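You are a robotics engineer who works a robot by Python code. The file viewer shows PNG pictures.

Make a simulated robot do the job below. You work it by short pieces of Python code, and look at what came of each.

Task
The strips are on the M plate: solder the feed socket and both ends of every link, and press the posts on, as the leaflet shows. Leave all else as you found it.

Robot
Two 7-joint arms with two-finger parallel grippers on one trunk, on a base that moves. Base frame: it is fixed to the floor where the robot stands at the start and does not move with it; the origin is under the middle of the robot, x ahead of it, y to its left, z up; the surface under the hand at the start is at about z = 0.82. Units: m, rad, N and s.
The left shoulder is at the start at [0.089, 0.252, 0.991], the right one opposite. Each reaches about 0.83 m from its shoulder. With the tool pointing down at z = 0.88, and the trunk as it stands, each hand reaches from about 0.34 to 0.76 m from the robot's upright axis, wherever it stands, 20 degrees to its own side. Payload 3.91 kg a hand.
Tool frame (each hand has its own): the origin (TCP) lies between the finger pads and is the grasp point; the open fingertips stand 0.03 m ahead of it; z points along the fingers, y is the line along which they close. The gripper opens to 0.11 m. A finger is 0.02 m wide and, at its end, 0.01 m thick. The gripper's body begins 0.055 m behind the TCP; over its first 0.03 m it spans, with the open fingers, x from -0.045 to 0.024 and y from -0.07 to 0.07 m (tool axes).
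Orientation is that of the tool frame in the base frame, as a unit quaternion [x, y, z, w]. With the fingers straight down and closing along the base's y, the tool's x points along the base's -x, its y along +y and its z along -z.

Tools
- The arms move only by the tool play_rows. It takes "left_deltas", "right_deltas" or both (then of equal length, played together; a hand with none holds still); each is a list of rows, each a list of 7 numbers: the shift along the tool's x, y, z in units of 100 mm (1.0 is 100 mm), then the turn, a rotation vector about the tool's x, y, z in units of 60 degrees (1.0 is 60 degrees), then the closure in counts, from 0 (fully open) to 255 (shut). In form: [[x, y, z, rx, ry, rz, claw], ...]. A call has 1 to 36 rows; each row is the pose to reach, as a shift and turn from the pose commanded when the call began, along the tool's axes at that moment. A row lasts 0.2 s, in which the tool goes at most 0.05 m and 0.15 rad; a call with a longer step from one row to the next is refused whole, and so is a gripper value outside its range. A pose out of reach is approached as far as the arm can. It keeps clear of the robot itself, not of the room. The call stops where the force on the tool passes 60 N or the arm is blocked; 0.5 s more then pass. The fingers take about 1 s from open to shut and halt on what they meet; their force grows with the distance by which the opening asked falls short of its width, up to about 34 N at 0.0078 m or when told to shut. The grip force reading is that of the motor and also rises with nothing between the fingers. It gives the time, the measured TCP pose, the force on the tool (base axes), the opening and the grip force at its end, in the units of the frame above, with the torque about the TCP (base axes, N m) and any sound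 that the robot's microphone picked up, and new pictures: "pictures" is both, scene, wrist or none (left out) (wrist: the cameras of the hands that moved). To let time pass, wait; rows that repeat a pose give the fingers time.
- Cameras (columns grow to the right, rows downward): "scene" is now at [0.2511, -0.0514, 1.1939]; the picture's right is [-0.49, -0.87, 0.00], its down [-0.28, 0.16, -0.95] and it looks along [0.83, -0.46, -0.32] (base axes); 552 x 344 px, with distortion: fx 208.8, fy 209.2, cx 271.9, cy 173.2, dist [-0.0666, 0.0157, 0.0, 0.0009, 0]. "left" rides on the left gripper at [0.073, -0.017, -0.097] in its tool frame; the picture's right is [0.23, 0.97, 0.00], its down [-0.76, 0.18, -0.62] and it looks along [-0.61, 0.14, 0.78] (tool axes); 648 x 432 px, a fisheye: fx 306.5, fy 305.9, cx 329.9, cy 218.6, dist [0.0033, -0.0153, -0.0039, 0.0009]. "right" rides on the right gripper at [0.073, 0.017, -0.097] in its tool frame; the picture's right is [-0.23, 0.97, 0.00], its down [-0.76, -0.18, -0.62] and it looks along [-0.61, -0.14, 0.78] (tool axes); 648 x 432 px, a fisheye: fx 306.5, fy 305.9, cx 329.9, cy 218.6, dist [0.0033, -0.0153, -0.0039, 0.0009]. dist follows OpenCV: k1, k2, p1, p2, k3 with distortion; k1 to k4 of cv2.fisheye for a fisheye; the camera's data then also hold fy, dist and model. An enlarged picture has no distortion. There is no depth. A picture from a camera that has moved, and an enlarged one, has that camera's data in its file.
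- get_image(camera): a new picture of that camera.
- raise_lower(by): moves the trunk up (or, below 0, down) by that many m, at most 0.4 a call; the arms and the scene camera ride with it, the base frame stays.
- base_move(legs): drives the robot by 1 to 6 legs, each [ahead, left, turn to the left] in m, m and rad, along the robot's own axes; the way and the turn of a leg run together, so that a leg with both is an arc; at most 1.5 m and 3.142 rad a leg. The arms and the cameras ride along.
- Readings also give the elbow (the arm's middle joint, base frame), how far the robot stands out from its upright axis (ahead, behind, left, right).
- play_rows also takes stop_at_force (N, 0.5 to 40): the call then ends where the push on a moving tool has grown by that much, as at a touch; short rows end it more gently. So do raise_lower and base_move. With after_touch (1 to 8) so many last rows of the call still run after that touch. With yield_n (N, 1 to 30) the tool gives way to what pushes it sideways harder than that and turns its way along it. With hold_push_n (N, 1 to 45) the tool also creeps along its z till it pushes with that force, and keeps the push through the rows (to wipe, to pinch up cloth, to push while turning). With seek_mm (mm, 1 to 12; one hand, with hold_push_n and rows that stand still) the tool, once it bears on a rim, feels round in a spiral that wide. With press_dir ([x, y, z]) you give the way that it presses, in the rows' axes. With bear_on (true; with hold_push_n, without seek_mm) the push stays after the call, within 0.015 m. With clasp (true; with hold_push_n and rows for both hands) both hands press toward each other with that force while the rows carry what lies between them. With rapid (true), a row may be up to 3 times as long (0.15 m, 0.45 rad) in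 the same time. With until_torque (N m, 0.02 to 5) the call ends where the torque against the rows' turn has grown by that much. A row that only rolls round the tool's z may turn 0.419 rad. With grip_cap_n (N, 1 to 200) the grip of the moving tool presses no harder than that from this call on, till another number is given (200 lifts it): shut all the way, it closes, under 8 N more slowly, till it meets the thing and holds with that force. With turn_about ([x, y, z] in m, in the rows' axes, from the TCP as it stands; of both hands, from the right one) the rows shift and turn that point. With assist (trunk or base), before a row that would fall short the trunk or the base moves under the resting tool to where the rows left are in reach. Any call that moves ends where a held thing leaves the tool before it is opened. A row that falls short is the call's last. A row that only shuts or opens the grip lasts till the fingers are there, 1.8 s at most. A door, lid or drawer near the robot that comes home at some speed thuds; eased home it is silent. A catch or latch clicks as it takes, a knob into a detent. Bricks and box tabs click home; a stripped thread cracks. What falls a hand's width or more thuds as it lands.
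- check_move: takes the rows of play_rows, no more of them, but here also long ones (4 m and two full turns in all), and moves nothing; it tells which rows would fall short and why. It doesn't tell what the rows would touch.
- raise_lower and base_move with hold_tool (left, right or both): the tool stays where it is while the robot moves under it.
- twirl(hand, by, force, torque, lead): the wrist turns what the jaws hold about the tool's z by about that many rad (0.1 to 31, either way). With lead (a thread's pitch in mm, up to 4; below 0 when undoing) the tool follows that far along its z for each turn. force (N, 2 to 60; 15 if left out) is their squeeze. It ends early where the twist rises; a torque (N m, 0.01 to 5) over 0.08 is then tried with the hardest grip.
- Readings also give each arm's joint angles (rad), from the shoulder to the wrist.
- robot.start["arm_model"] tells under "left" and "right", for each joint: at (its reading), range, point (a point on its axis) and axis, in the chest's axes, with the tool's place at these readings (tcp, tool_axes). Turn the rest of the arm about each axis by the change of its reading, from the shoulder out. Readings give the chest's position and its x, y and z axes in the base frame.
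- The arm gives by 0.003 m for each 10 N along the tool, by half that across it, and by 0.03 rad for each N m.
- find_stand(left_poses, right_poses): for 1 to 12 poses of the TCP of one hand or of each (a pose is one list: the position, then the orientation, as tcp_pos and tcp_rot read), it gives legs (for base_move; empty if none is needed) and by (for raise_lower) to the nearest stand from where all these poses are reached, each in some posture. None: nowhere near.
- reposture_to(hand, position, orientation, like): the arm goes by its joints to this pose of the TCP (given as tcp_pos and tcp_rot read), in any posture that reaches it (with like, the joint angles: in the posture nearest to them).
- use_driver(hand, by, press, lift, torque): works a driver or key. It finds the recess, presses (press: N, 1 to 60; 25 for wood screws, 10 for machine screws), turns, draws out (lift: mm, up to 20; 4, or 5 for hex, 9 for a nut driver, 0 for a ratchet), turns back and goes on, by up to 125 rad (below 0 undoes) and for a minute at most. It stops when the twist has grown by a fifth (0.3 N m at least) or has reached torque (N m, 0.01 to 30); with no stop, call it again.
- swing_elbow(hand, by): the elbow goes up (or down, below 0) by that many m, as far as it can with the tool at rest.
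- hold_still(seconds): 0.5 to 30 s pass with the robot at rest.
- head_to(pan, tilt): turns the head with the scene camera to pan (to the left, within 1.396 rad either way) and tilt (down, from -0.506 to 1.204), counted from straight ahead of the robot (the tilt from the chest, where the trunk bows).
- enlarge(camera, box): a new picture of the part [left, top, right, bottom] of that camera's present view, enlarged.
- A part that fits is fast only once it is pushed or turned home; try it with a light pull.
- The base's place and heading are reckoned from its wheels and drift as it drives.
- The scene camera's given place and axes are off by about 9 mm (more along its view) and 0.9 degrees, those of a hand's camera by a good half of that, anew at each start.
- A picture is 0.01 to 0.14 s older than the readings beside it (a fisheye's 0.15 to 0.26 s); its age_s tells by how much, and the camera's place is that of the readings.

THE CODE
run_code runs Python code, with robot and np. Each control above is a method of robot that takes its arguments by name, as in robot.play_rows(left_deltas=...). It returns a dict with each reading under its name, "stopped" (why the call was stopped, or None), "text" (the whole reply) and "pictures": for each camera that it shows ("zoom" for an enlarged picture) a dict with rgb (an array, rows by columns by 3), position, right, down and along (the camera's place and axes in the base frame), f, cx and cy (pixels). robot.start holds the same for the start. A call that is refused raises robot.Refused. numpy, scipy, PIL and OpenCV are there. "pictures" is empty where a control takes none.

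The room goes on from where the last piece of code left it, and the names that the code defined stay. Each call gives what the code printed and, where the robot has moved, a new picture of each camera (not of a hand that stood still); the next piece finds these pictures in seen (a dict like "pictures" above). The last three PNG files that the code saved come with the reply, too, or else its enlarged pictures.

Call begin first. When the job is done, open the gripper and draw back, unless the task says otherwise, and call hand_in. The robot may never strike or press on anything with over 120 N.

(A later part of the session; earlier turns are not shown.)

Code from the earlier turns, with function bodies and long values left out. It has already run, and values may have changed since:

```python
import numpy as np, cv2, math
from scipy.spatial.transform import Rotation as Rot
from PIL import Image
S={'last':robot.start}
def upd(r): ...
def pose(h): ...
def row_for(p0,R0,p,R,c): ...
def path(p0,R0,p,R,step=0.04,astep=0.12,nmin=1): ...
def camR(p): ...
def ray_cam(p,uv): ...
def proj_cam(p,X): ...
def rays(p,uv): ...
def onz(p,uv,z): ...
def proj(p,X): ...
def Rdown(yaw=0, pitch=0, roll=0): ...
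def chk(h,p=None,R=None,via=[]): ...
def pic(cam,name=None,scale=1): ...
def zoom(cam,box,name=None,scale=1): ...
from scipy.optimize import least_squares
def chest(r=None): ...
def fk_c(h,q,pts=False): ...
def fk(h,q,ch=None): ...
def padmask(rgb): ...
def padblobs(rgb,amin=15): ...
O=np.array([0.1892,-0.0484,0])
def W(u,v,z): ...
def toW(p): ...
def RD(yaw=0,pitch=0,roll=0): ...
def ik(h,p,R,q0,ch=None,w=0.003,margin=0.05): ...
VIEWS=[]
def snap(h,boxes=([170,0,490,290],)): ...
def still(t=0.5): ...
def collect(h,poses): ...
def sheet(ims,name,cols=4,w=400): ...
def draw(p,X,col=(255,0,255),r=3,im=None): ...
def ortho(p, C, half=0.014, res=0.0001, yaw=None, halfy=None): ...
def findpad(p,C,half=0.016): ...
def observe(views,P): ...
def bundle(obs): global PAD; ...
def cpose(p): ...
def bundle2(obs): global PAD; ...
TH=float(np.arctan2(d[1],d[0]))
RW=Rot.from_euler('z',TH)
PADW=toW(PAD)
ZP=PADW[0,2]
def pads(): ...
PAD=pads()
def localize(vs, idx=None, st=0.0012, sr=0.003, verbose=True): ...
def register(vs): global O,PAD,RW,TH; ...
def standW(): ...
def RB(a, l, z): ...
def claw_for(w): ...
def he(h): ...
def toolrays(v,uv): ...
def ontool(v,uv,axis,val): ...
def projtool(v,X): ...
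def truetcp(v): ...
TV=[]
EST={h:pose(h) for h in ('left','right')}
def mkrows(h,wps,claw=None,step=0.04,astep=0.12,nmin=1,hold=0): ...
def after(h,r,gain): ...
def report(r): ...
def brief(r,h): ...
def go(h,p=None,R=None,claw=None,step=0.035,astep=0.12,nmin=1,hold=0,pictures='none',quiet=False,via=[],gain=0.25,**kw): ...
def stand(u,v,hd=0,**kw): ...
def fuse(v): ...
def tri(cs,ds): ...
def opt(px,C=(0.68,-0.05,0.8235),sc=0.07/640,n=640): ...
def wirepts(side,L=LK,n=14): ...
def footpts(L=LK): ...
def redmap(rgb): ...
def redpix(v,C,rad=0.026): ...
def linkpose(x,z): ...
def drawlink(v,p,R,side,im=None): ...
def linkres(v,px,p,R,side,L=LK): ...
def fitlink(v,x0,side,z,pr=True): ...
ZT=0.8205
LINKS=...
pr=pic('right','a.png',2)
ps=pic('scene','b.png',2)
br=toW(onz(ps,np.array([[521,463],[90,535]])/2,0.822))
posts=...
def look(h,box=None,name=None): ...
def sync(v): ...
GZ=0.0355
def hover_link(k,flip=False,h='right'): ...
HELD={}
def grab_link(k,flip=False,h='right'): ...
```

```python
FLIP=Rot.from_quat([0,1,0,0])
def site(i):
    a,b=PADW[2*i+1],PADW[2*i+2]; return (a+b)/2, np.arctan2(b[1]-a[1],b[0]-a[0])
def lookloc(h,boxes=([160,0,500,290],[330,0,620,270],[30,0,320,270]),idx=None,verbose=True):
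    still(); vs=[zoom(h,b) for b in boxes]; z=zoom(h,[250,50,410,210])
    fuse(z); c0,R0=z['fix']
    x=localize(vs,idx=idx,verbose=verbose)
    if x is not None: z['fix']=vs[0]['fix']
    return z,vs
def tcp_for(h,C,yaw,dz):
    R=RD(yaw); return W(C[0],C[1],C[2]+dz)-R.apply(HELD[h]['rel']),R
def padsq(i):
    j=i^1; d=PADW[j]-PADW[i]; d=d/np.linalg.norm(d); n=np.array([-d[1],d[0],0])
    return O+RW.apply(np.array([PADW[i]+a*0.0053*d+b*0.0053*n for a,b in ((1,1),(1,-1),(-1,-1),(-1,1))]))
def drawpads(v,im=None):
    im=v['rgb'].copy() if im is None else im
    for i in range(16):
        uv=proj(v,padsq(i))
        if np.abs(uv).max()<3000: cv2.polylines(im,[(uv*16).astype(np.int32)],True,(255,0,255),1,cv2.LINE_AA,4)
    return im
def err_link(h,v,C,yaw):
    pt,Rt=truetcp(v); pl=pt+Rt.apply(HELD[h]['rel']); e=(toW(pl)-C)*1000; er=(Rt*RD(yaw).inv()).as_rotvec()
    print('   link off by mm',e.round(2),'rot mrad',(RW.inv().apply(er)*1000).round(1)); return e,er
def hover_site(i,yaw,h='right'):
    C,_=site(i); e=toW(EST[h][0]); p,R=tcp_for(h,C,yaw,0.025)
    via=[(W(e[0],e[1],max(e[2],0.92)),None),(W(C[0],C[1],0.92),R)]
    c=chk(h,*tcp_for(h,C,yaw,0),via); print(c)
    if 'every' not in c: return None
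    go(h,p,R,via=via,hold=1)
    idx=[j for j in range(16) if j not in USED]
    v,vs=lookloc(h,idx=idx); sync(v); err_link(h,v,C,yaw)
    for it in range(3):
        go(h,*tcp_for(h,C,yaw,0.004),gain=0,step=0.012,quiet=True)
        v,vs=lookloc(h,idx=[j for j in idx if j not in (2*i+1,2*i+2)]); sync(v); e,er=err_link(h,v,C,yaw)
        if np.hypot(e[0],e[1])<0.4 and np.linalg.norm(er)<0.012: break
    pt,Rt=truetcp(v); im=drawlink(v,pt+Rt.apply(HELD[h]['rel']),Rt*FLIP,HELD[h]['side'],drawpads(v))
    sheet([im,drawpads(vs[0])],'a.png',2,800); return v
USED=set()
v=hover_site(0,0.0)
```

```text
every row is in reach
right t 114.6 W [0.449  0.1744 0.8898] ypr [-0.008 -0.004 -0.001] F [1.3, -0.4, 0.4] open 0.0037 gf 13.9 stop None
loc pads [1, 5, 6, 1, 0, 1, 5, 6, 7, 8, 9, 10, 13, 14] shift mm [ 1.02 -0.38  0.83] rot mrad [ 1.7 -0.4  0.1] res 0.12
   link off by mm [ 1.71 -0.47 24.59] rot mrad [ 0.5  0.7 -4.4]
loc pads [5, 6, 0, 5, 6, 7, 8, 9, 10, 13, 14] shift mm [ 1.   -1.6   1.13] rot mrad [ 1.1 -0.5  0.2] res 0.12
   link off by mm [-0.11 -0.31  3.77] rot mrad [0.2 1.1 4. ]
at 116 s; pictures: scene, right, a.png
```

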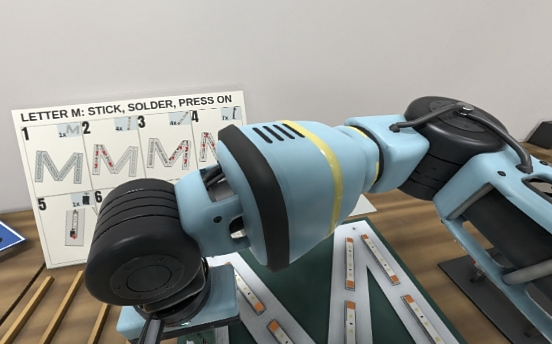

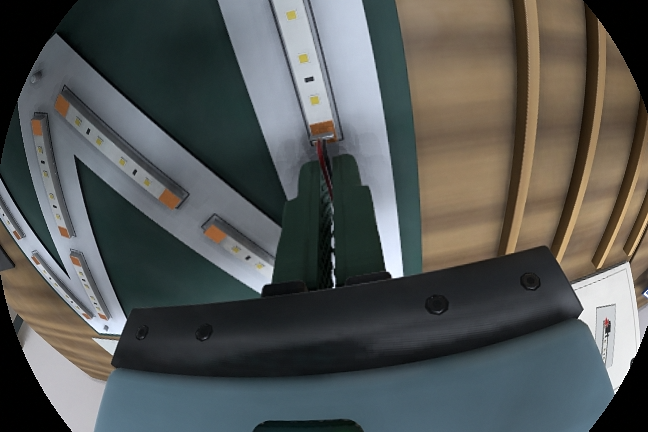

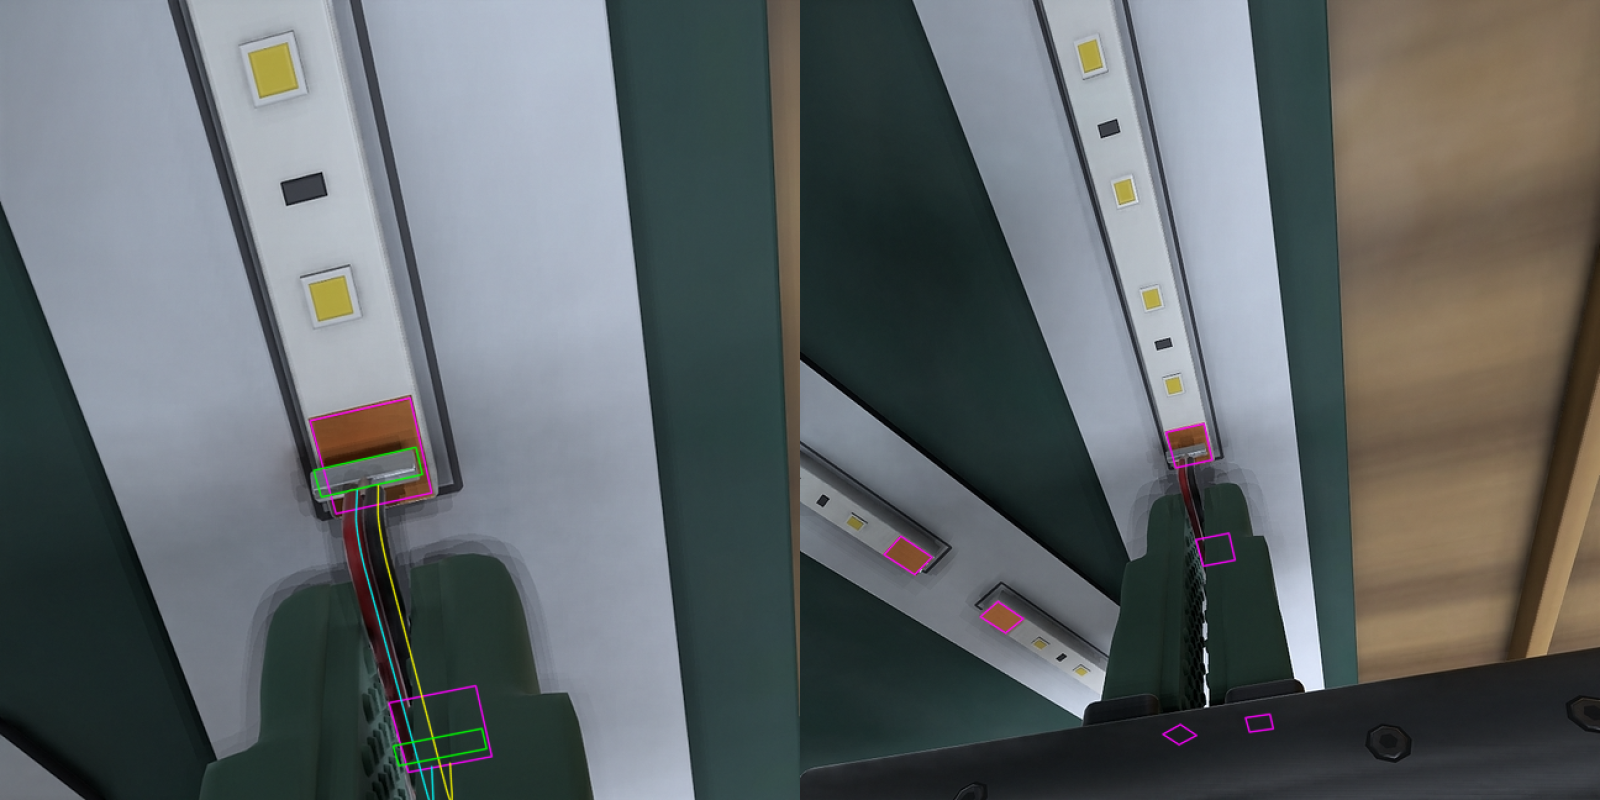

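```python
HELD['right']['rel'][1]=-0.0003
def set_down(i,yaw,h='right'):
    C,_=site(i); idx=[j for j in range(16) if j not in USED and j not in (2*i+1,2*i+2)]
    r=go(h,*tcp_for(h,C,yaw,0.0003),gain=0,step=0.002,stop_at_force=2.5,hold=1)
    v,vs=lookloc(h,idx=idx); sync(v); e,er=err_link(h,v,C,yaw); print('   F',S['last'][h+'_ft_force'])
    return v
v=set_down(0,0.0)
def showheld(v,name='a.png',h='right'):
    pt,Rt=truetcp(v); im=drawlink(v,pt+Rt.apply(HELD[h]['rel']),Rt*FLIP,HELD[h]['side'],drawpads(v))
    sheet([v['rgb'],im],name,2,800)
showheld(v)
```

```text
right t 117.1 W [0.4493 0.1758 0.8649] ypr [ 0.002 -0.004  0.001] F [0.1, 0.7, 0.0] open 0.0037 gf 14.0 stop None
loc pads [5, 6, 0, 5, 6, 7, 8, 9, 10, 14] shift mm [ 0.39 -1.83 -0.01] rot mrad [1.4 0.2 0.5] res 0.13
   link off by mm [0.21 0.34 0.23] rot mrad [0.1 1.  3.9]
   F [-0.9, 0.9, 0.4]
at 118 s; pictures: scene, right, a.png
```

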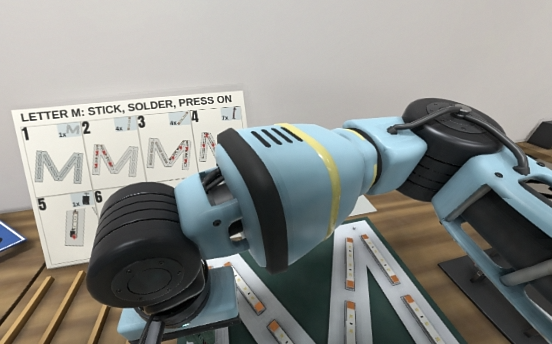

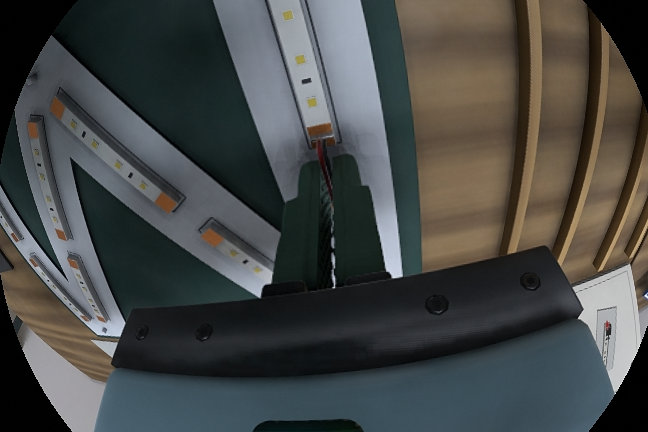

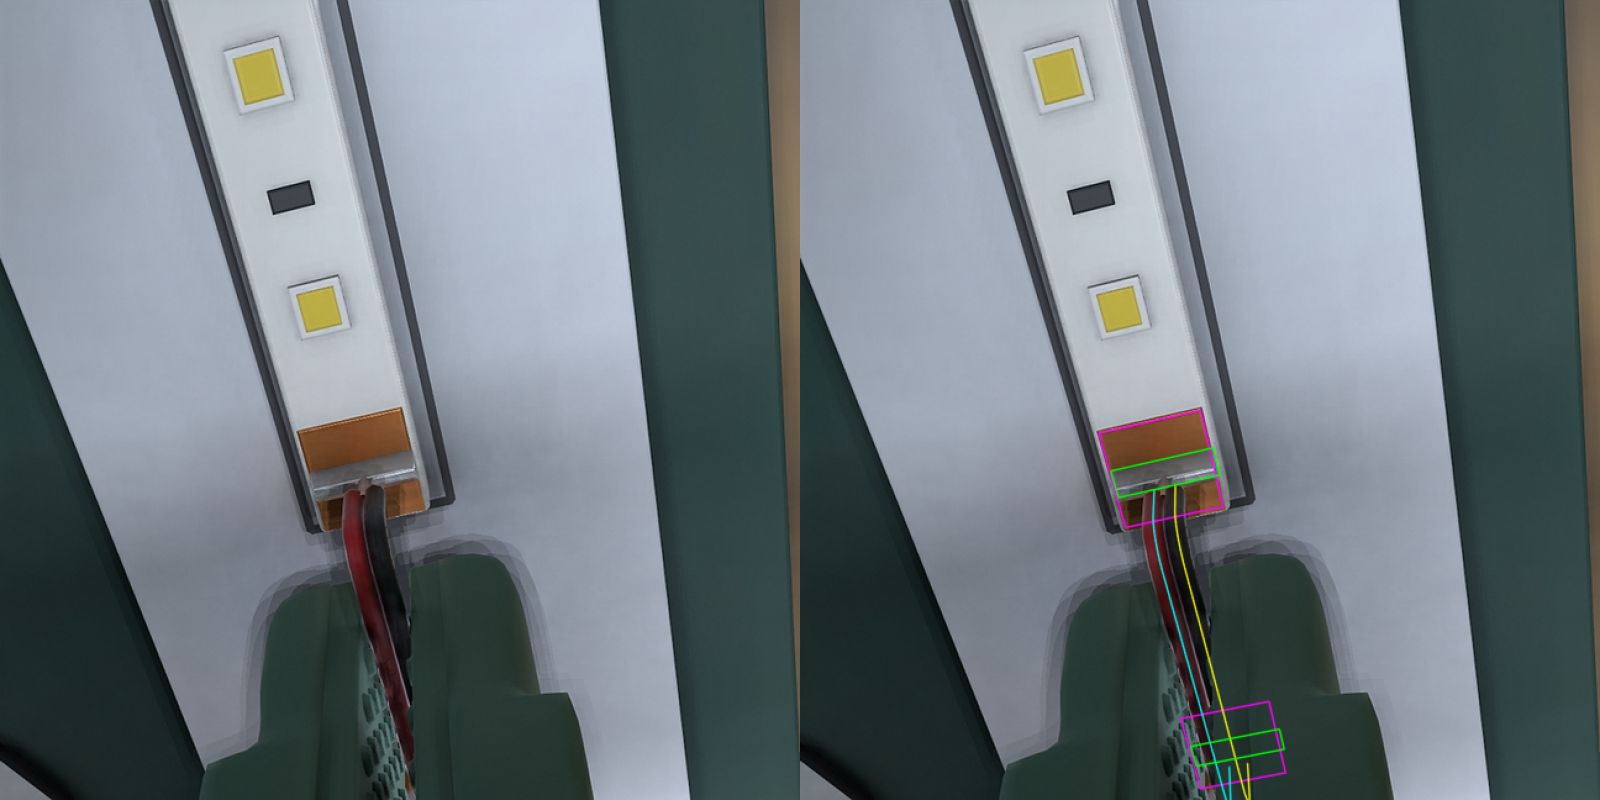

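```python
PLACED={}
def release(i,yaw,h='right',extra=0.0009):
    C,_=site(i)
    r=go(h,EST[h][0]-[0,0,extra],gain=0,step=0.001,stop_at_force=2.0,hold=2)
    go(h,claw=claw_for(0.017),hold=3,gain=0,quiet=True)
    go(h,EST[h][0]+[0,0,0.025],step=0.008,gain=0,quiet=True)
    USED.update((2*i+1,2*i+2))
    v,vs=lookloc(h,idx=[j for j in range(16) if j not in USED]); sync(v)
    sd=HELD[h]['side']; x=fitlink(v,np.array([C[0],C[1],yaw]),sd,ZP); PLACED[i]=(x,sd)
    print('placed off mm',((x[:2]-C[:2])*1000).round(2),'deg',np.degrees(x[2]-yaw).round(2))
    sheet([v['rgb'],drawlink(v,*linkpose(x,ZP),sd,drawpads(v))],'a.png',2,800)
    go(h,EST[h][0]+[0,0,0.03],step=0.02,quiet=True)
release(0,0.0)
```

```text
right t 118.7 W [0.4493 0.1757 0.8649] ypr [ 0.002 -0.002 -0.   ] F [-0.1, -0.5, 0.0] open 0.0037 gf 14.0 stop stopped in row 3 (right hand): the force on the tool changed by as much as was asked; the commanded pose now lies on the row's line, as far along as the tool got
   >> stopped in row 3 (right hand): the force on the tool changed by as much as was asked; the commanded pose now lies on the row's line, as far along as the tool got
loc pads [5, 6, 0, 5, 6, 7, 8, 9, 10, 13, 14] shift mm [-0.03 -0.55  0.53] rot mrad [0.2 0.6 2.4] res 0.13
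link [0.4489 0.1753 0.003 ] deg 0.2 rms 0.55 1572
placed off mm [1.04 0.21] deg 0.17
at 122 s; pictures: scene, right, a.png
```

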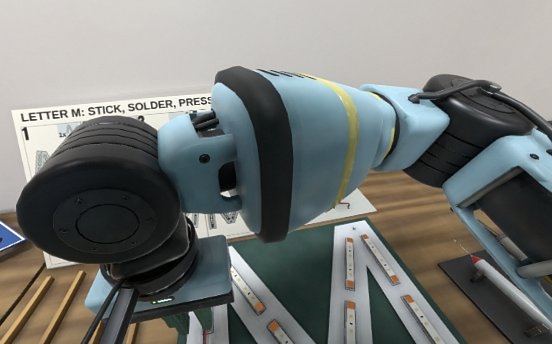

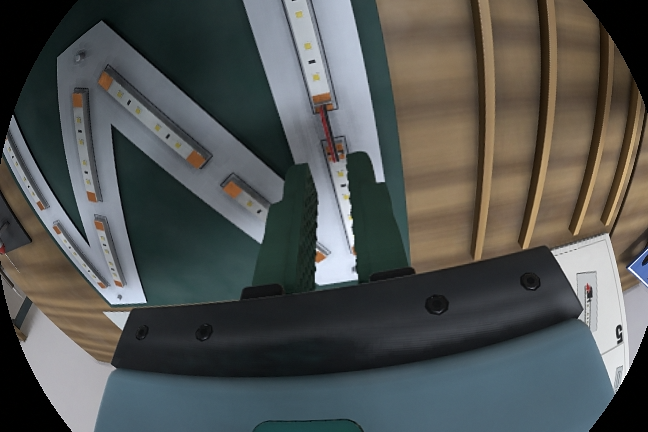

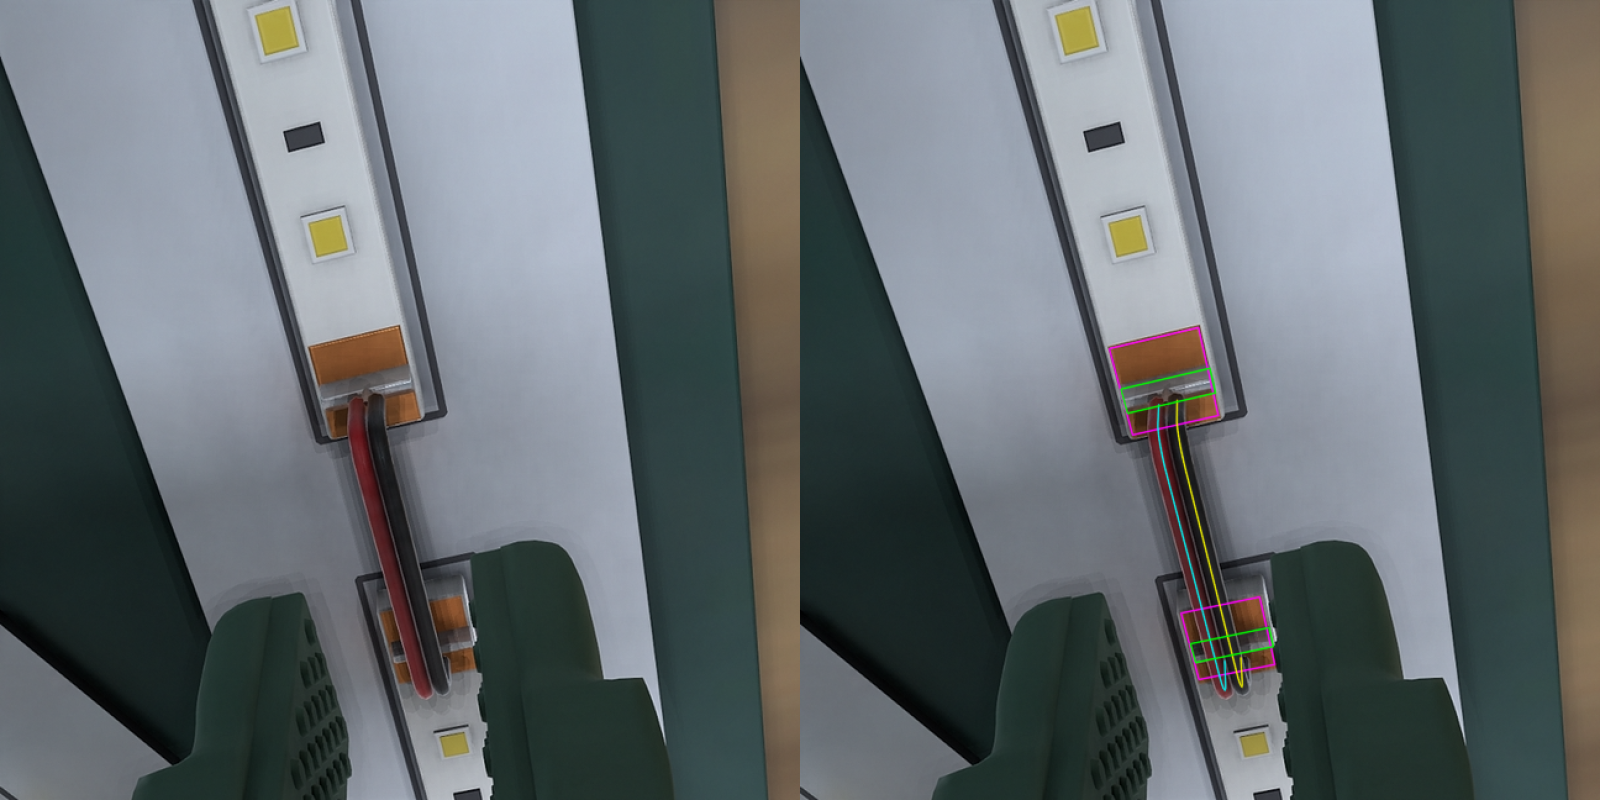

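```python
def findled(p,C,half=0.006):
    im,X=ortho(p,C,half,0.0001)
    f=im.astype(float); R,G,B=f[...,0],f[...,1],f[...,2]
    s=(np.minimum(R,G)-B)/(R+G+1)*2
    ok=(np.abs(R-G)<0.18*R)&(R>50)
    if ((s>0.2)&ok).sum()<300: return None
    s0=np.median(s[(s>0.2)&ok])
    m=((s>s0*0.55)&ok).astype(np.uint8); m=cv2.morphologyEx(m,cv2.MORPH_OPEN,np.ones((3,3),np.uint8))
    n,lab,st,cen=cv2.connectedComponentsWithStats(m)
    for i in range(1,n):
        a=st[i,4]*0.01
        if 7<a<17 and st[i,0]>0 and st[i,1]>0 and st[i,0]+st[i,2]<m.shape[1] and st[i,1]+st[i,3]<m.shape[0]:
            pts=np.argwhere(lab==i)[:,::-1].astype(np.float32); rr=cv2.minAreaRect(pts)
            if st[i,4]/((rr[1][0]+1)*(rr[1][1]+1))>0.78 and max(rr[1])/min(rr[1])<1.3:
                Xc=X[lab==i].mean(0); return (proj(p,Xc)[0],a,Xc)
O0=np.array([0.1892,-0.0484,0]); RW0=Rot.from_euler('z',-0.27001113)
LEDW=[];areas=[]
for s_ in range(8):
    a,b=PADW[2*s_],PADW[2*s_+1]; d=(b-a)/np.linalg.norm(b-a); row=[]
    for t in (0.0175,0.036,0.0575,0.076):
        C=O0+RW0.apply(a+d*t+[0,0,0.0008]); cs=[];ds=[]
        for v in VIEWS:
            uv=proj(v,C)[0]
            if 15<uv[0]<633 and 15<uv[1]<633 and np.linalg.norm(cpose(v)[0]-C)<0.3:
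                o=findled(v,C)
                if o: c,dd=rays(v,o[0]); cs.append(c); ds.append(dd[0]); areas.append(o[1])
        if len(cs)>=3:
            X,e=tri(cs,ds); Xw=RW0.inv().apply(X-O0); row.append((round((Xw-a)@d*1000,1),round(np.cross(d,Xw-a)[2]*1000,1),round((Xw[2]-ZP)*1000,1),len(cs),max(e)))
        else: row.append(None)
    print(s_,[tuple(float(q) for q in r_) if r_ else None for r_ in row])
print(np.percentile(areas,[5,50,95]))
```

```text
0 [(16.9, -0.0, 0.9, 6.0, 0.16), (36.7, -0.0, 0.8, 4.0, 0.15), (56.6, -0.0, 0.7, 5.0, 0.14), (76.5, 0.0, 0.7, 8.0, 0.12)]
1 [(16.9, -0.0, 0.8, 6.0, 0.12), (36.8, -0.0, 0.8, 6.0, 0.17), (56.6, -0.0, 0.9, 5.0, 0.2), (76.5, -0.0, 1.0, 4.0, 0.2)]
2 [(17.0, -0.1, 0.9, 7.0, 0.31), (36.9, -0.1, 0.8, 8.0, 0.24), (56.8, -0.0, 0.8, 10.0, 0.19), (76.7, -0.0, 0.8, 10.0, 0.14)]
3 [(17.0, -0.0, 0.8, 15.0, 0.25), (36.8, -0.0, 0.8, 16.0, 0.31), (56.7, -0.0, 0.8, 17.0, 0.34), (76.5, -0.0, 0.8, 17.0, 0.38)]
4 [(16.9, -0.0, 0.8, 18.0, 0.09), (36.8, 0.0, 0.8, 16.0, 0.09), (56.6, 0.0, 0.8, 17.0, 0.12), (76.5, 0.0, 0.8, 15.0, 0.09)]
5 [(16.9, -0.0, 0.8, 10.0, 0.04), (36.7, 0.0, 0.8, 9.0, 0.06), (56.5, -0.0, 0.8, 7.0, 0.05), (76.4, -0.0, 0.8, 7.0, 0.06)]
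6 [(17.0, -0.0, 0.9, 5.0, 0.03), (36.8, -0.0, 0.9, 6.0, 0.03), (56.6, -0.0, 0.9, 6.0, 0.03), (76.4, -0.0, 0.9, 7.0, 0.05)]
7 [(16.9, -0.1, 0.9, 7.0, 0.08), (36.7, -0.1, 0.8, 5.0, 0.07), (56.5, -0.0, 0.8, 4.0, 0.1), (76.4, -0.0, 0.9, 6.0, 0.16)]
[11.62 12.2  13.92]
at 122 s; pictures: none, as the robot has not moved
```

```python
LEDW=np.array([PADW[2*s_]+(PADW[2*s_+1]-PADW[2*s_])*(t/0.0934)+[0,0,0.00083] for s_ in range(8) for t in (0.0169,0.03675,0.0566,0.0765)])
def feats(): return O+RW.apply(np.r_[PADW,LEDW])
def observe2(vs,idx=None,tight=False):
    F=feats(); ob=[]
    for j,v in enumerate(vs):
        uv=proj(v,F); H,Wd=v['rgb'].shape[:2]; c,R=cpose(v)
        for i in range(len(F)):
            if not(10<uv[i,0]<Wd-10 and 10<uv[i,1]<H-10): continue
            dist=np.linalg.norm(F[i]-c)
            if (F[i]-c)@R.apply([0,0,1])<0.01: continue
            if i<16:
                if i in USED or (idx is not None and i not in idx): continue
                b=findpad(v,F[i])
                if b and b[1]>100: ob.append((j,i,b[0],b[1]))
            elif v['f']/dist>900 and (c[2]-F[i][2])/dist>0.45:
                b=findled(v,F[i],0.004 if tight else 0.007)
                if b: ob.append((j,i,b[0],b[1]))
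    return ob
def localize(vs,idx=None,st=0.0012,sr=0.002,verbose=True):
    if isinstance(vs,dict): vs=[vs]
    for v in vs: v.pop('fix',None)
    c0,R0=cpose(vs[0]); P=feats(); ob=observe2(vs,idx)
    for it in range(2):
        if it==1: ob=[o for o,ee in zip(ob,e) if ee<0.4]
        if not ob: print('no landmarks'); return None
        D=np.array([ray_cam(vs[o[0]],o[2])[0] for o in ob]); X=P[[o[1] for o in ob]]
        def f(x):
            R=Rot.from_rotvec(x[3:])*R0
            return np.r_[(np.cross(X-(c0+x[:3]),R.apply(D))/0.0001).ravel(),x[:3]/st,x[3:]/sr]
        s=least_squares(f,np.zeros(6),loss='soft_l1',f_scale=2,x_scale=0.001)
        e=np.linalg.norm(f(s.x)[:-6].reshape(-1,3),axis=1)*0.1
    for v in vs: v['fix']=(c0+s.x[:3],Rot.from_rotvec(s.x[3:])*R0)
    if verbose: print('   loc n',len(ob),'shift mm',(RW.inv().apply(s.x[:3])*1000).round(2),'rot mrad',(RW.inv().apply(s.x[3:])*1000).round(1),'res',e.round(2).max())
    return s.x
def register(vs):
    global O,TH,RW,PAD
    if isinstance(vs,dict): vs=[vs]
    for v in vs: v.pop('fix',None)
    FW=np.r_[PADW,LEDW]
    for it in range(2):
        ob=observe2(vs)
        if len(ob)<3: print('too few landmarks',len(ob)); return
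        Pw=FW[[o[1] for o in ob]]; Q=np.array([onz(vs[o[0]],o[2],FW[o[1],2])[0] for o in ob])
        def f(x): return ((np.r_[x[:2],0]+Rot.from_euler('z',x[2]).apply(Pw)-Q)[:,:2]*1000).ravel()
        s=least_squares(f,np.r_[O[:2],TH],loss='soft_l1',f_scale=0.5,x_scale=0.001)
        old=pads().mean(0); oth=TH
        O=np.r_[s.x[:2],0]; TH=float(s.x[2]); RW=Rot.from_euler('z',TH); PAD=pads()
        print('reg n',len(ob),'moved mm',((PAD.mean(0)-old)*1000).round(1),'turn',round(TH-oth,4),'rms',np.sqrt((s.fun**2).mean()).round(2))
go('right',W(0.56,-0.03,0.93),RD(0.3))
for i,yaws in {1:(90,-90),2:(28,),3:(90,-90),4:(-28,),5:(90,-90),6:(0,)}.items():
    C,_=site(i)
    for y in yaws: print(i,y,chk('right',W(C[0],C[1],ZP+GZ),RD(np.radians(y)),[(W(C[0],C[1],0.92),RD(np.radians(y)))])[:170])
for k,(x,sd) in LINKS.items():
    for fl in (0,1) if k in 'EFG' else (0,):
        print(k,fl,chk('right',W(x[0],x[1],ZT+GZ),RD(x[2]-fl*np.pi),[(W(x[0],x[1],0.925),RD(x[2]-fl*np.pi))])[:170])
```

```text
right t 124.2 W [ 0.5585 -0.0303  0.9318] ypr [ 0.297 -0.     0.   ] F [-0.5, -0.7, 0.3] open 0.0165 gf 0.0 stop None
1 90 every row is in reach
1 -90 every row is in reach
2 28 every row is in reach
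3 90 right hand would fall short: row 13 (row 13: joint 4 at its end (1 is at the shoulder); short by 0.019 m and 0.0 rad; the last pose is in reach with the trunk moved by 0.
3 -90 right hand would fall short: row 15, 16, 17, 18 (row 15: joint 1, 7 at its end (1 is at the shoulder); short by 0.012 m and 0.105 rad; the last pose is in reach with the 
4 -28 every row is in reach
5 90 every row is in reach
5 -90 every row is in reach
6 0 every row is in reach
A 0 every row is in reach
B 0 every row is in reach
C 0 every row is in reach
D 0 every row is in reach
E 0 every row is in reach
E 1 every row is in reach
F 0 every row is in reach
F 1 every row is in reach
G 0 every row is in reach
G 1 every row is in reach
at 124 s; pictures: scene, right
```

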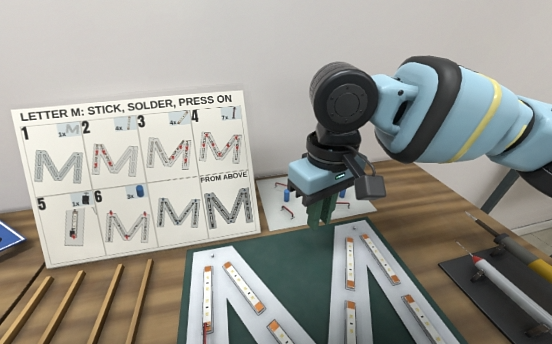

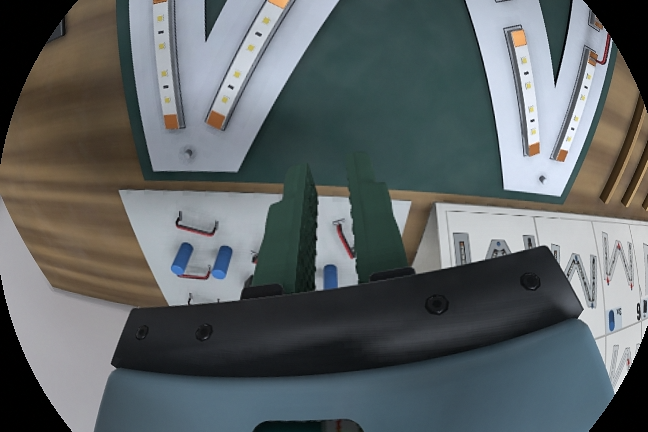

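```python
r=robot.head_to(pan=-0.8,tilt=0.6); upd(r)
go('right',W(0.50,-0.25,1.0),RD(-0.3,0.1)); still()
pr=pic('right','a.png',2); ps=pic('scene','b.png',2)
```

```text
right t 127.4 W [ 0.499  -0.2515  1.0005] ypr [-0.3    0.104 -0.001] F [-0.2, 0.1, -0.1] open 0.0165 gf 0.1 stop None
at 128 s; pictures: scene, right, a.png, b.png
```

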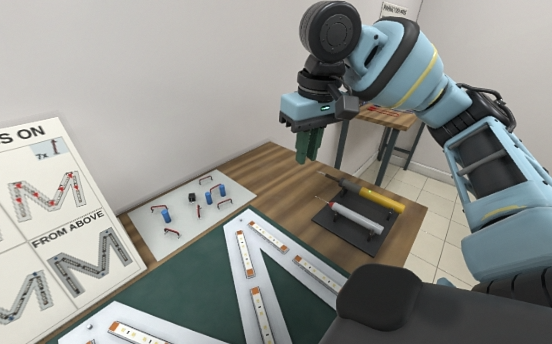

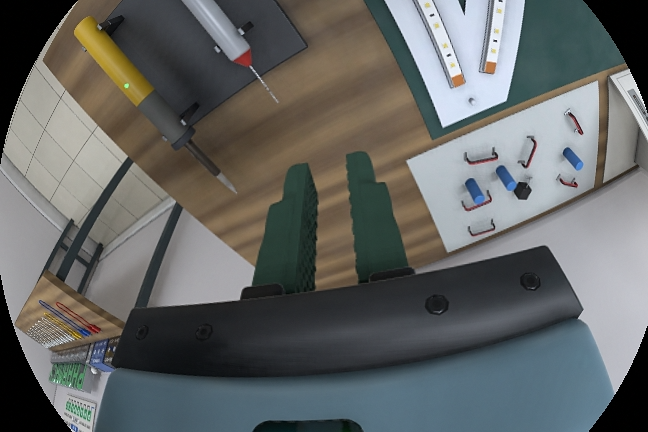

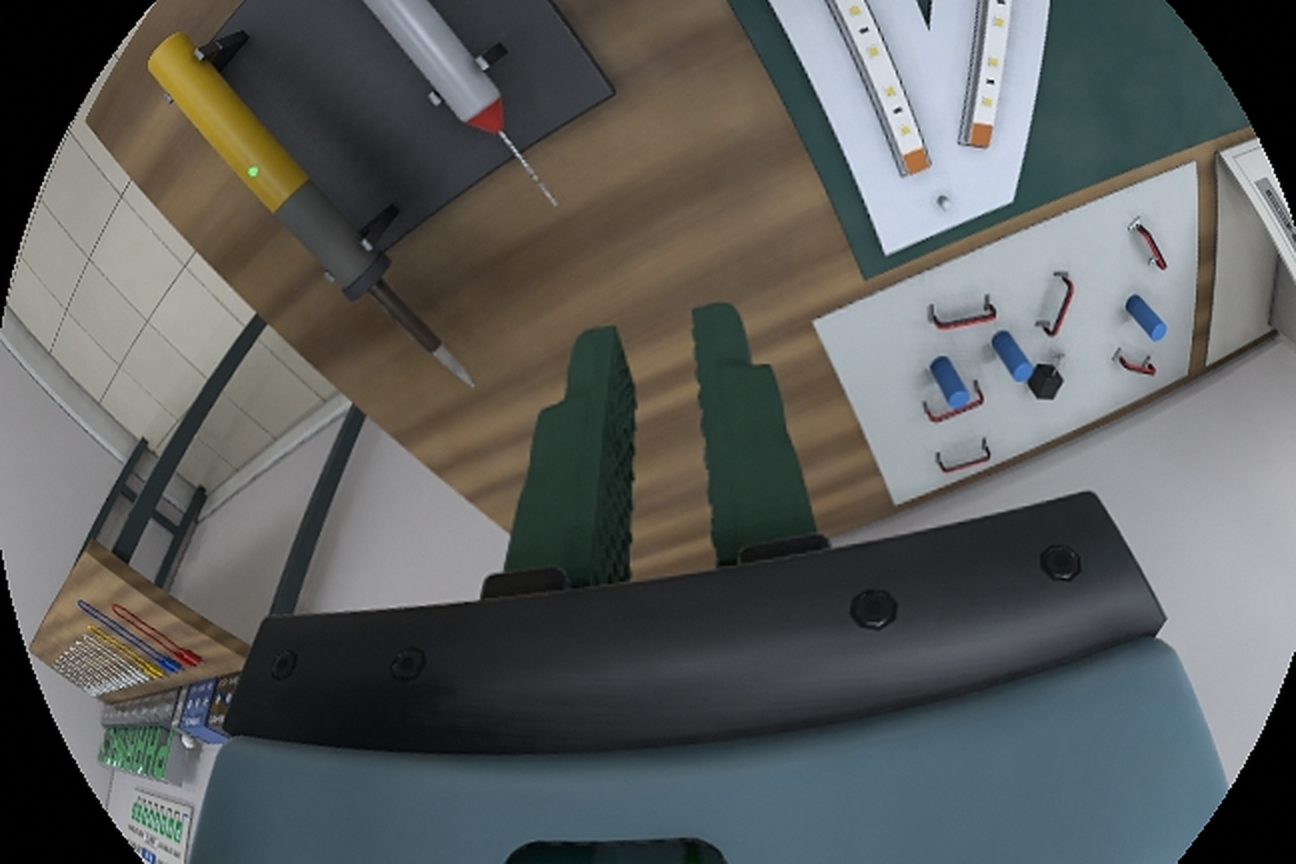

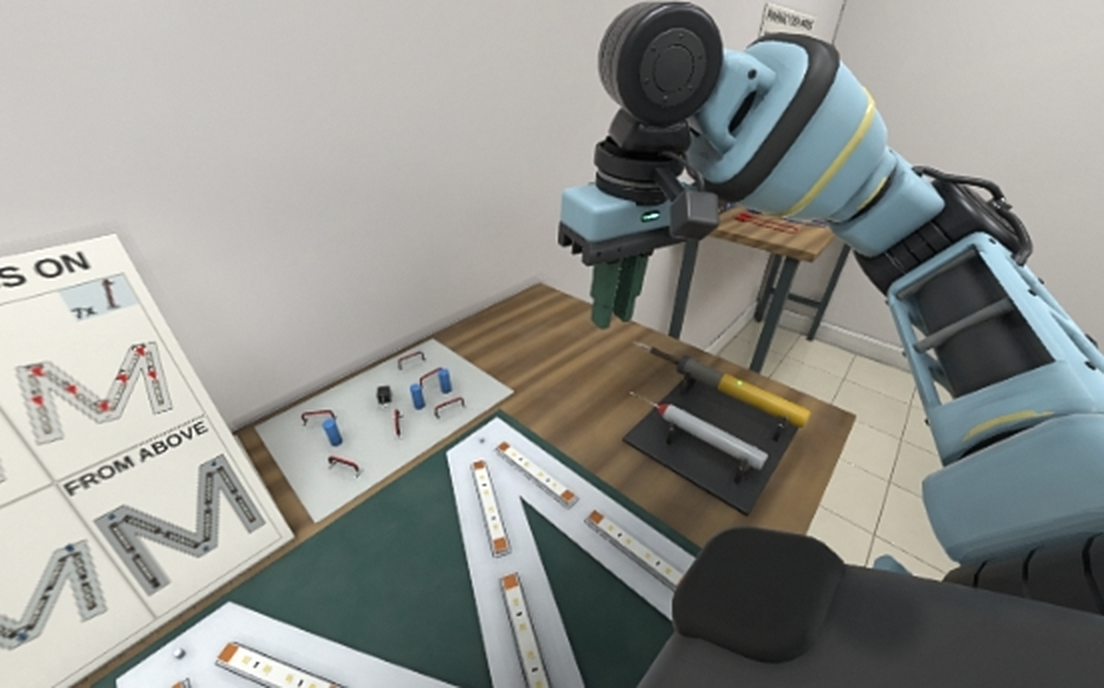

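```python
print(toW(onz(pr,np.array([[338,393],[280,437],[215,487]])/2,0)), toW(onz(ps,np.array([[748,320],[716,352]])/2,0)), toW(onz(ps,np.array([[540,282],[240,428]])/2,0.819)))
r=robot.head_to(pan=-0.3,tilt=0.75); upd(r)
ZB=[245,60,415,230]
def look(h,box=None,name=None):
    still(); z=zoom(h,box or ZB); fuse(z); return z
def lookloc(h,boxes=([220,0,440,200],[160,0,500,290],[330,0,620,270],[30,0,320,270]),idx=None,verbose=True):
    still(); vs=[zoom(h,b) for b in boxes]; z=zoom(h,ZB)
    fuse(z)
    x=localize(vs,idx=idx,verbose=verbose)
    if x is not None: z['fix']=vs[0]['fix']
    return z,vs[1:]
def hover_link(k,flip=False,h='right',op=0.016):
    x,sd=LINKS[k]; yaw=x[2]-(np.pi if flip else 0)
    p=W(x[0],x[1],ZT+GZ+0.045); R=RD(yaw)
    e=toW(EST[h][0]); via=[(W(e[0],e[1],max(e[2],0.92)),None),(W(x[0],x[1],0.925),R)]
    c=chk(h,W(x[0],x[1],ZT+GZ),R,via)
    if 'every' not in c: raise Exception(c)
    go(h,p,R,claw=claw_for(op),via=via,hold=1,quiet=True)
    v=look(h,[250,20,410,200]); sync(v); x=fitlink(v,np.array(x),sd,ZT); 
    go(h,W(x[0],x[1],ZT+GZ+0.014),RD(x[2]-(np.pi if flip else 0)),gain=0,step=0.015,quiet=True)
    v=look(h); sync(v); x=fitlink(v,np.array(x),sd,ZT); LINKS[k]=(list(x),sd)
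    pt,Rt=truetcp(v); pl,Rl=linkpose(x,ZT); rel=Rt.inv().apply(pl-pt)*1000; print('link in tool mm',rel.round(2))
    assert np.hypot(rel[0],rel[1])<2.5
    return v
v=hover_link('D'); v2=grab_link('D')
```

```text
[[ 0.8176 -1.337   0.    ]
 [ 0.8169 -1.6348  0.    ]
 [ 0.8073 -2.0924  0.    ]] [[ 0.8235 -2.1263  0.    ]
 [ 0.8247 -1.7157  0.    ]] [[ 0.8262 -0.4853  0.819 ]
 [ 0.8262  0.0573  0.819 ]]
link [ 0.6813 -0.0841 -0.5056] deg -29.0 rms 0.63 2111
link [ 0.6817 -0.0834 -0.5051] deg -28.9 rms 0.6 1752
link in tool mm [-0.15 -0.06 49.  ]
right t 134.8 W [ 0.6818 -0.0846  0.856 ] ypr [-0.504  0.003  0.008] F [0.3, -0.3, -0.2] open 0.0165 gf 0.1 stop None
link [ 0.6818 -0.0836 -0.5066] deg -29.0 rms 0.59 1958
link in tool mm [-0.04 -0.15 35.71]
right t 137.3 W [ 0.6818 -0.0848  0.8563] ypr [-0.504  0.003  0.008] F [0.9, -0.5, -0.3] open 0.0034 gf 14.3 stop None
right t 139.0 W [ 0.6801 -0.0848  0.9063] ypr [-0.504  0.002  0.005] F [-0.2, -0.1, 0.3] open 0.0034 gf 13.9 stop None
at 140 s; pictures: scene, right, a.png
```

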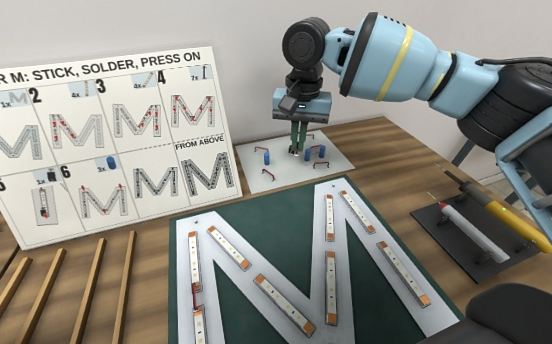

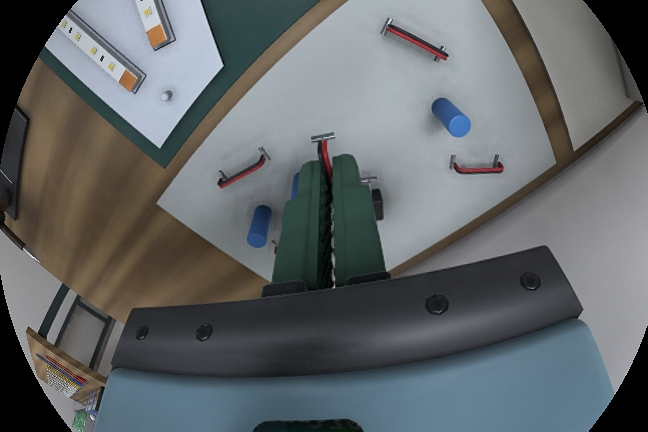

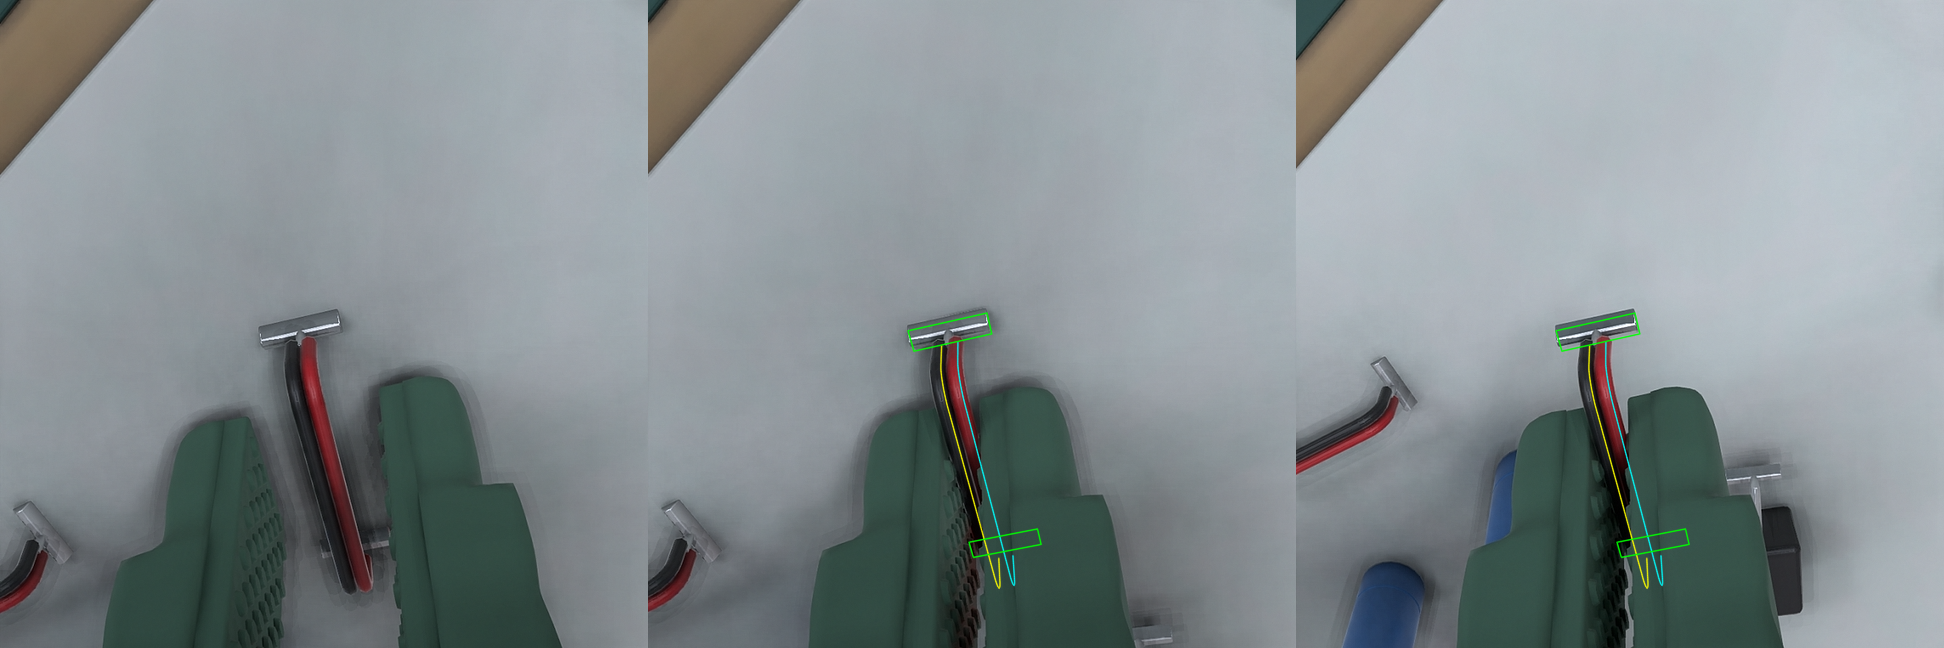

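```python
HELD['right']['rel'][:2]+=[0.0004,-0.0002]
y2=site(2)[1]+np.pi; print(np.degrees(y2))
v=hover_site(2,y2); v=set_down(2,y2); showheld(v)
```

```text
28.244614972132823
every row is in reach
right t 142.3 W [0.4609 0.0869 0.8903] ypr [0.491 0.004 0.004] F [0.3, 0.1, 0.5] open 0.0034 gf 14.2 stop None
   loc n 53 shift mm [ 0.47 -0.55 -0.07] rot mrad [-0.3  1.6  0.4] res 0.1
   link off by mm [ 1.02  0.79 25.44] rot mrad [ 5.6 -1.2 -1.3]
   loc n 44 shift mm [ 0.13 -0.09 -0.09] rot mrad [ 1.1 -1.   3.5] res 0.1
   link off by mm [-0.16 -0.53  3.91] rot mrad [-3.2  0.9 -1.8]
   loc n 44 shift mm [ 0.15 -0.17  0.01] rot mrad [ 1.2 -1.1  3.6] res 0.09
   link off by mm [-0.15 -0.5   4.02] rot mrad [-3.2  0.7 -1.7]
   loc n 44 shift mm [ 0.3   0.24 -0.42] rot mrad [ 1.9 -1.2  0.6] res 0.1
   link off by mm [0.1  0.5  4.05] rot mrad [ 5.3 -2.   7.2]
right t 146.4 W [0.46   0.0859 0.8657] ypr [ 0.491 -0.002  0.   ] F [0.0, 0.5, 0.2] open 0.0034 gf 14.3 stop None
   loc n 42 shift mm [-0.04 -0.85  0.62] rot mrad [-0.5 -0.1  0.5] res 0.09
   link off by mm [0.28 0.27 0.61] rot mrad [-3.6  0.7 -1.8]
   F [-0.4, -0.4, -0.3]
at 147 s; pictures: scene, right, a.png
```

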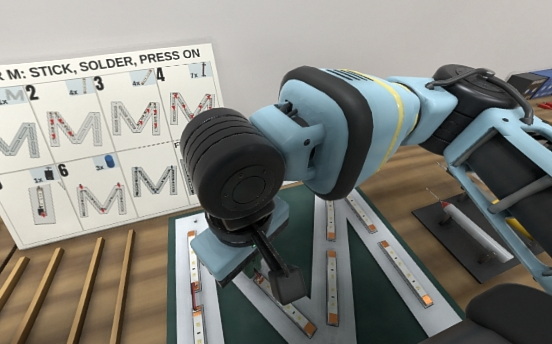

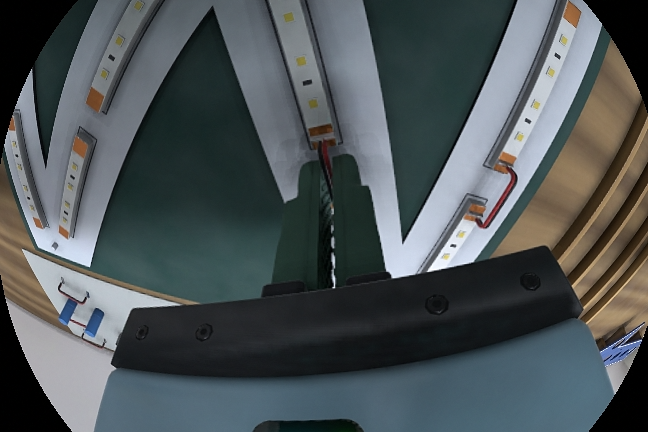

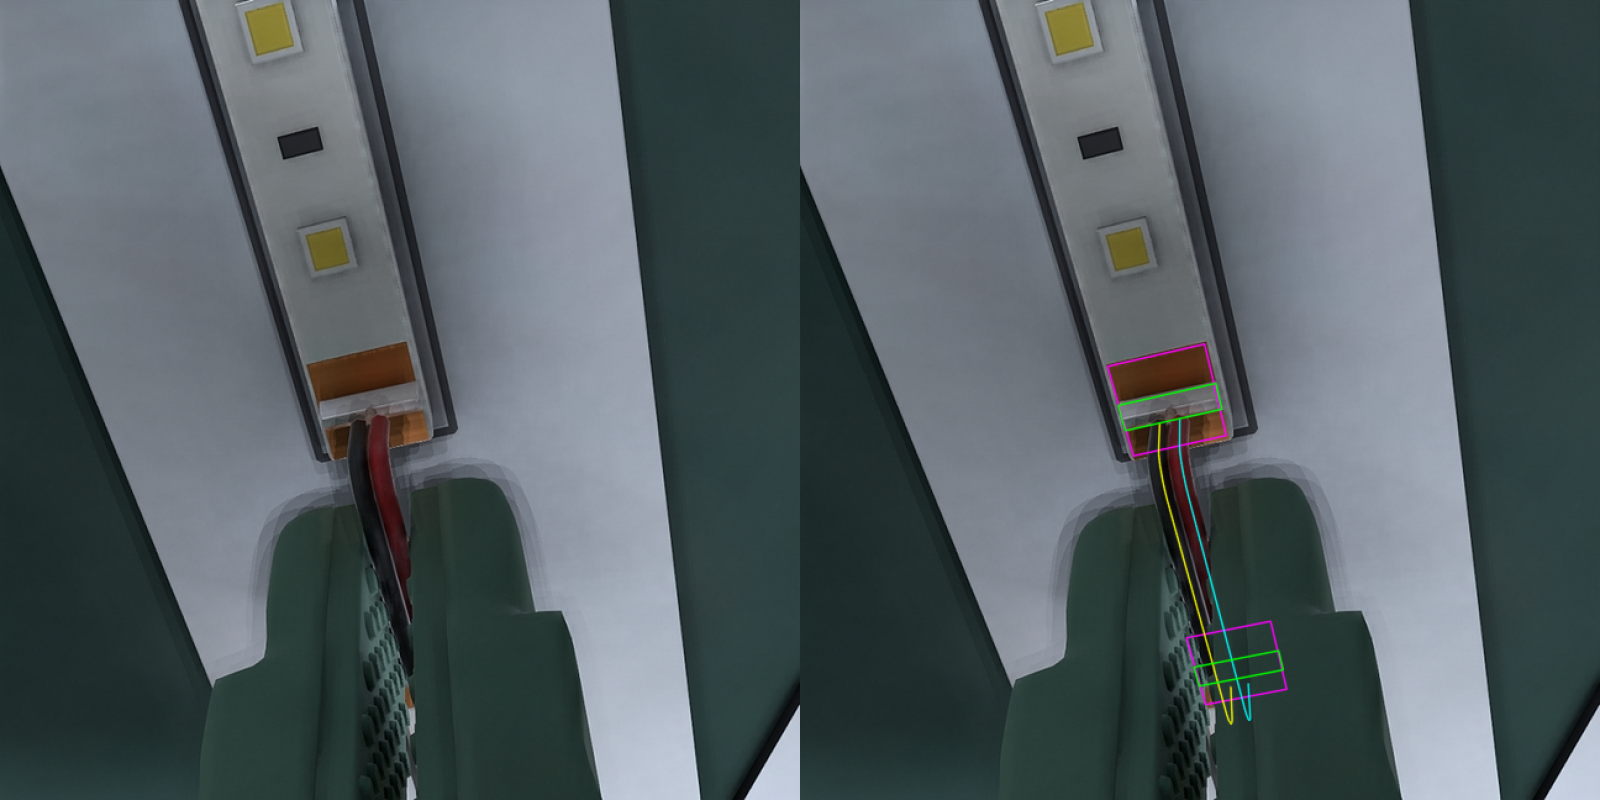

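```python
release(2,y2,extra=0.001)
import shutil; shutil.copy('a.png','b.png')
v=hover_link('B'); v2=grab_link('B')
```

```text
right t 148.0 W [0.4597 0.0863 0.8656] ypr [ 0.491 -0.002 -0.002] F [-0.6, 0.2, 0.6] open 0.0034 gf 13.7 stop stopped in row 3 (right hand): the force on the tool changed by as much as was asked; the commanded pose now lies on the row's line, as far along as the tool got
   >> stopped in row 3 (right hand): the force on the tool changed by as much as was asked; the commanded pose now lies on the row's line, as far along as the tool got
   loc n 56 shift mm [0.84 0.73 0.07] rot mrad [ 2.5 -1.6  0.5] res 0.15
link [0.4614 0.0874 0.4959] deg 28.4 rms 0.58 1518
placed off mm [0.29 0.71] deg 0.17
link [ 0.6695 -0.0077  0.4482] deg 25.7 rms 0.59 1955
link [ 0.6685 -0.0082  0.4493] deg 25.7 rms 0.56 1618
link in tool mm [ 0.03 -0.45 49.66]
right t 157.3 W [ 0.6677 -0.0077  0.8563] ypr [ 0.447  0.002 -0.004] F [0.1, -0.3, -0.3] open 0.0166 gf 0.0 stop None
link [ 0.6684 -0.008   0.4513] deg 25.9 rms 0.56 1829
link in tool mm [-0.16 -0.39 35.89]
right t 159.9 W [ 0.6676 -0.0079  0.8559] ypr [ 0.447  0.002 -0.002] F [0.3, 0.4, 1.0] open 0.0036 gf 13.8 stop None
right t 161.6 W [ 0.6682 -0.0073  0.9063] ypr [ 0.447  0.002 -0.002] F [0.7, 0.1, 0.7] open 0.0036 gf 13.6 stop None
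at 162 s; pictures: scene, right, b.png, a.png
```

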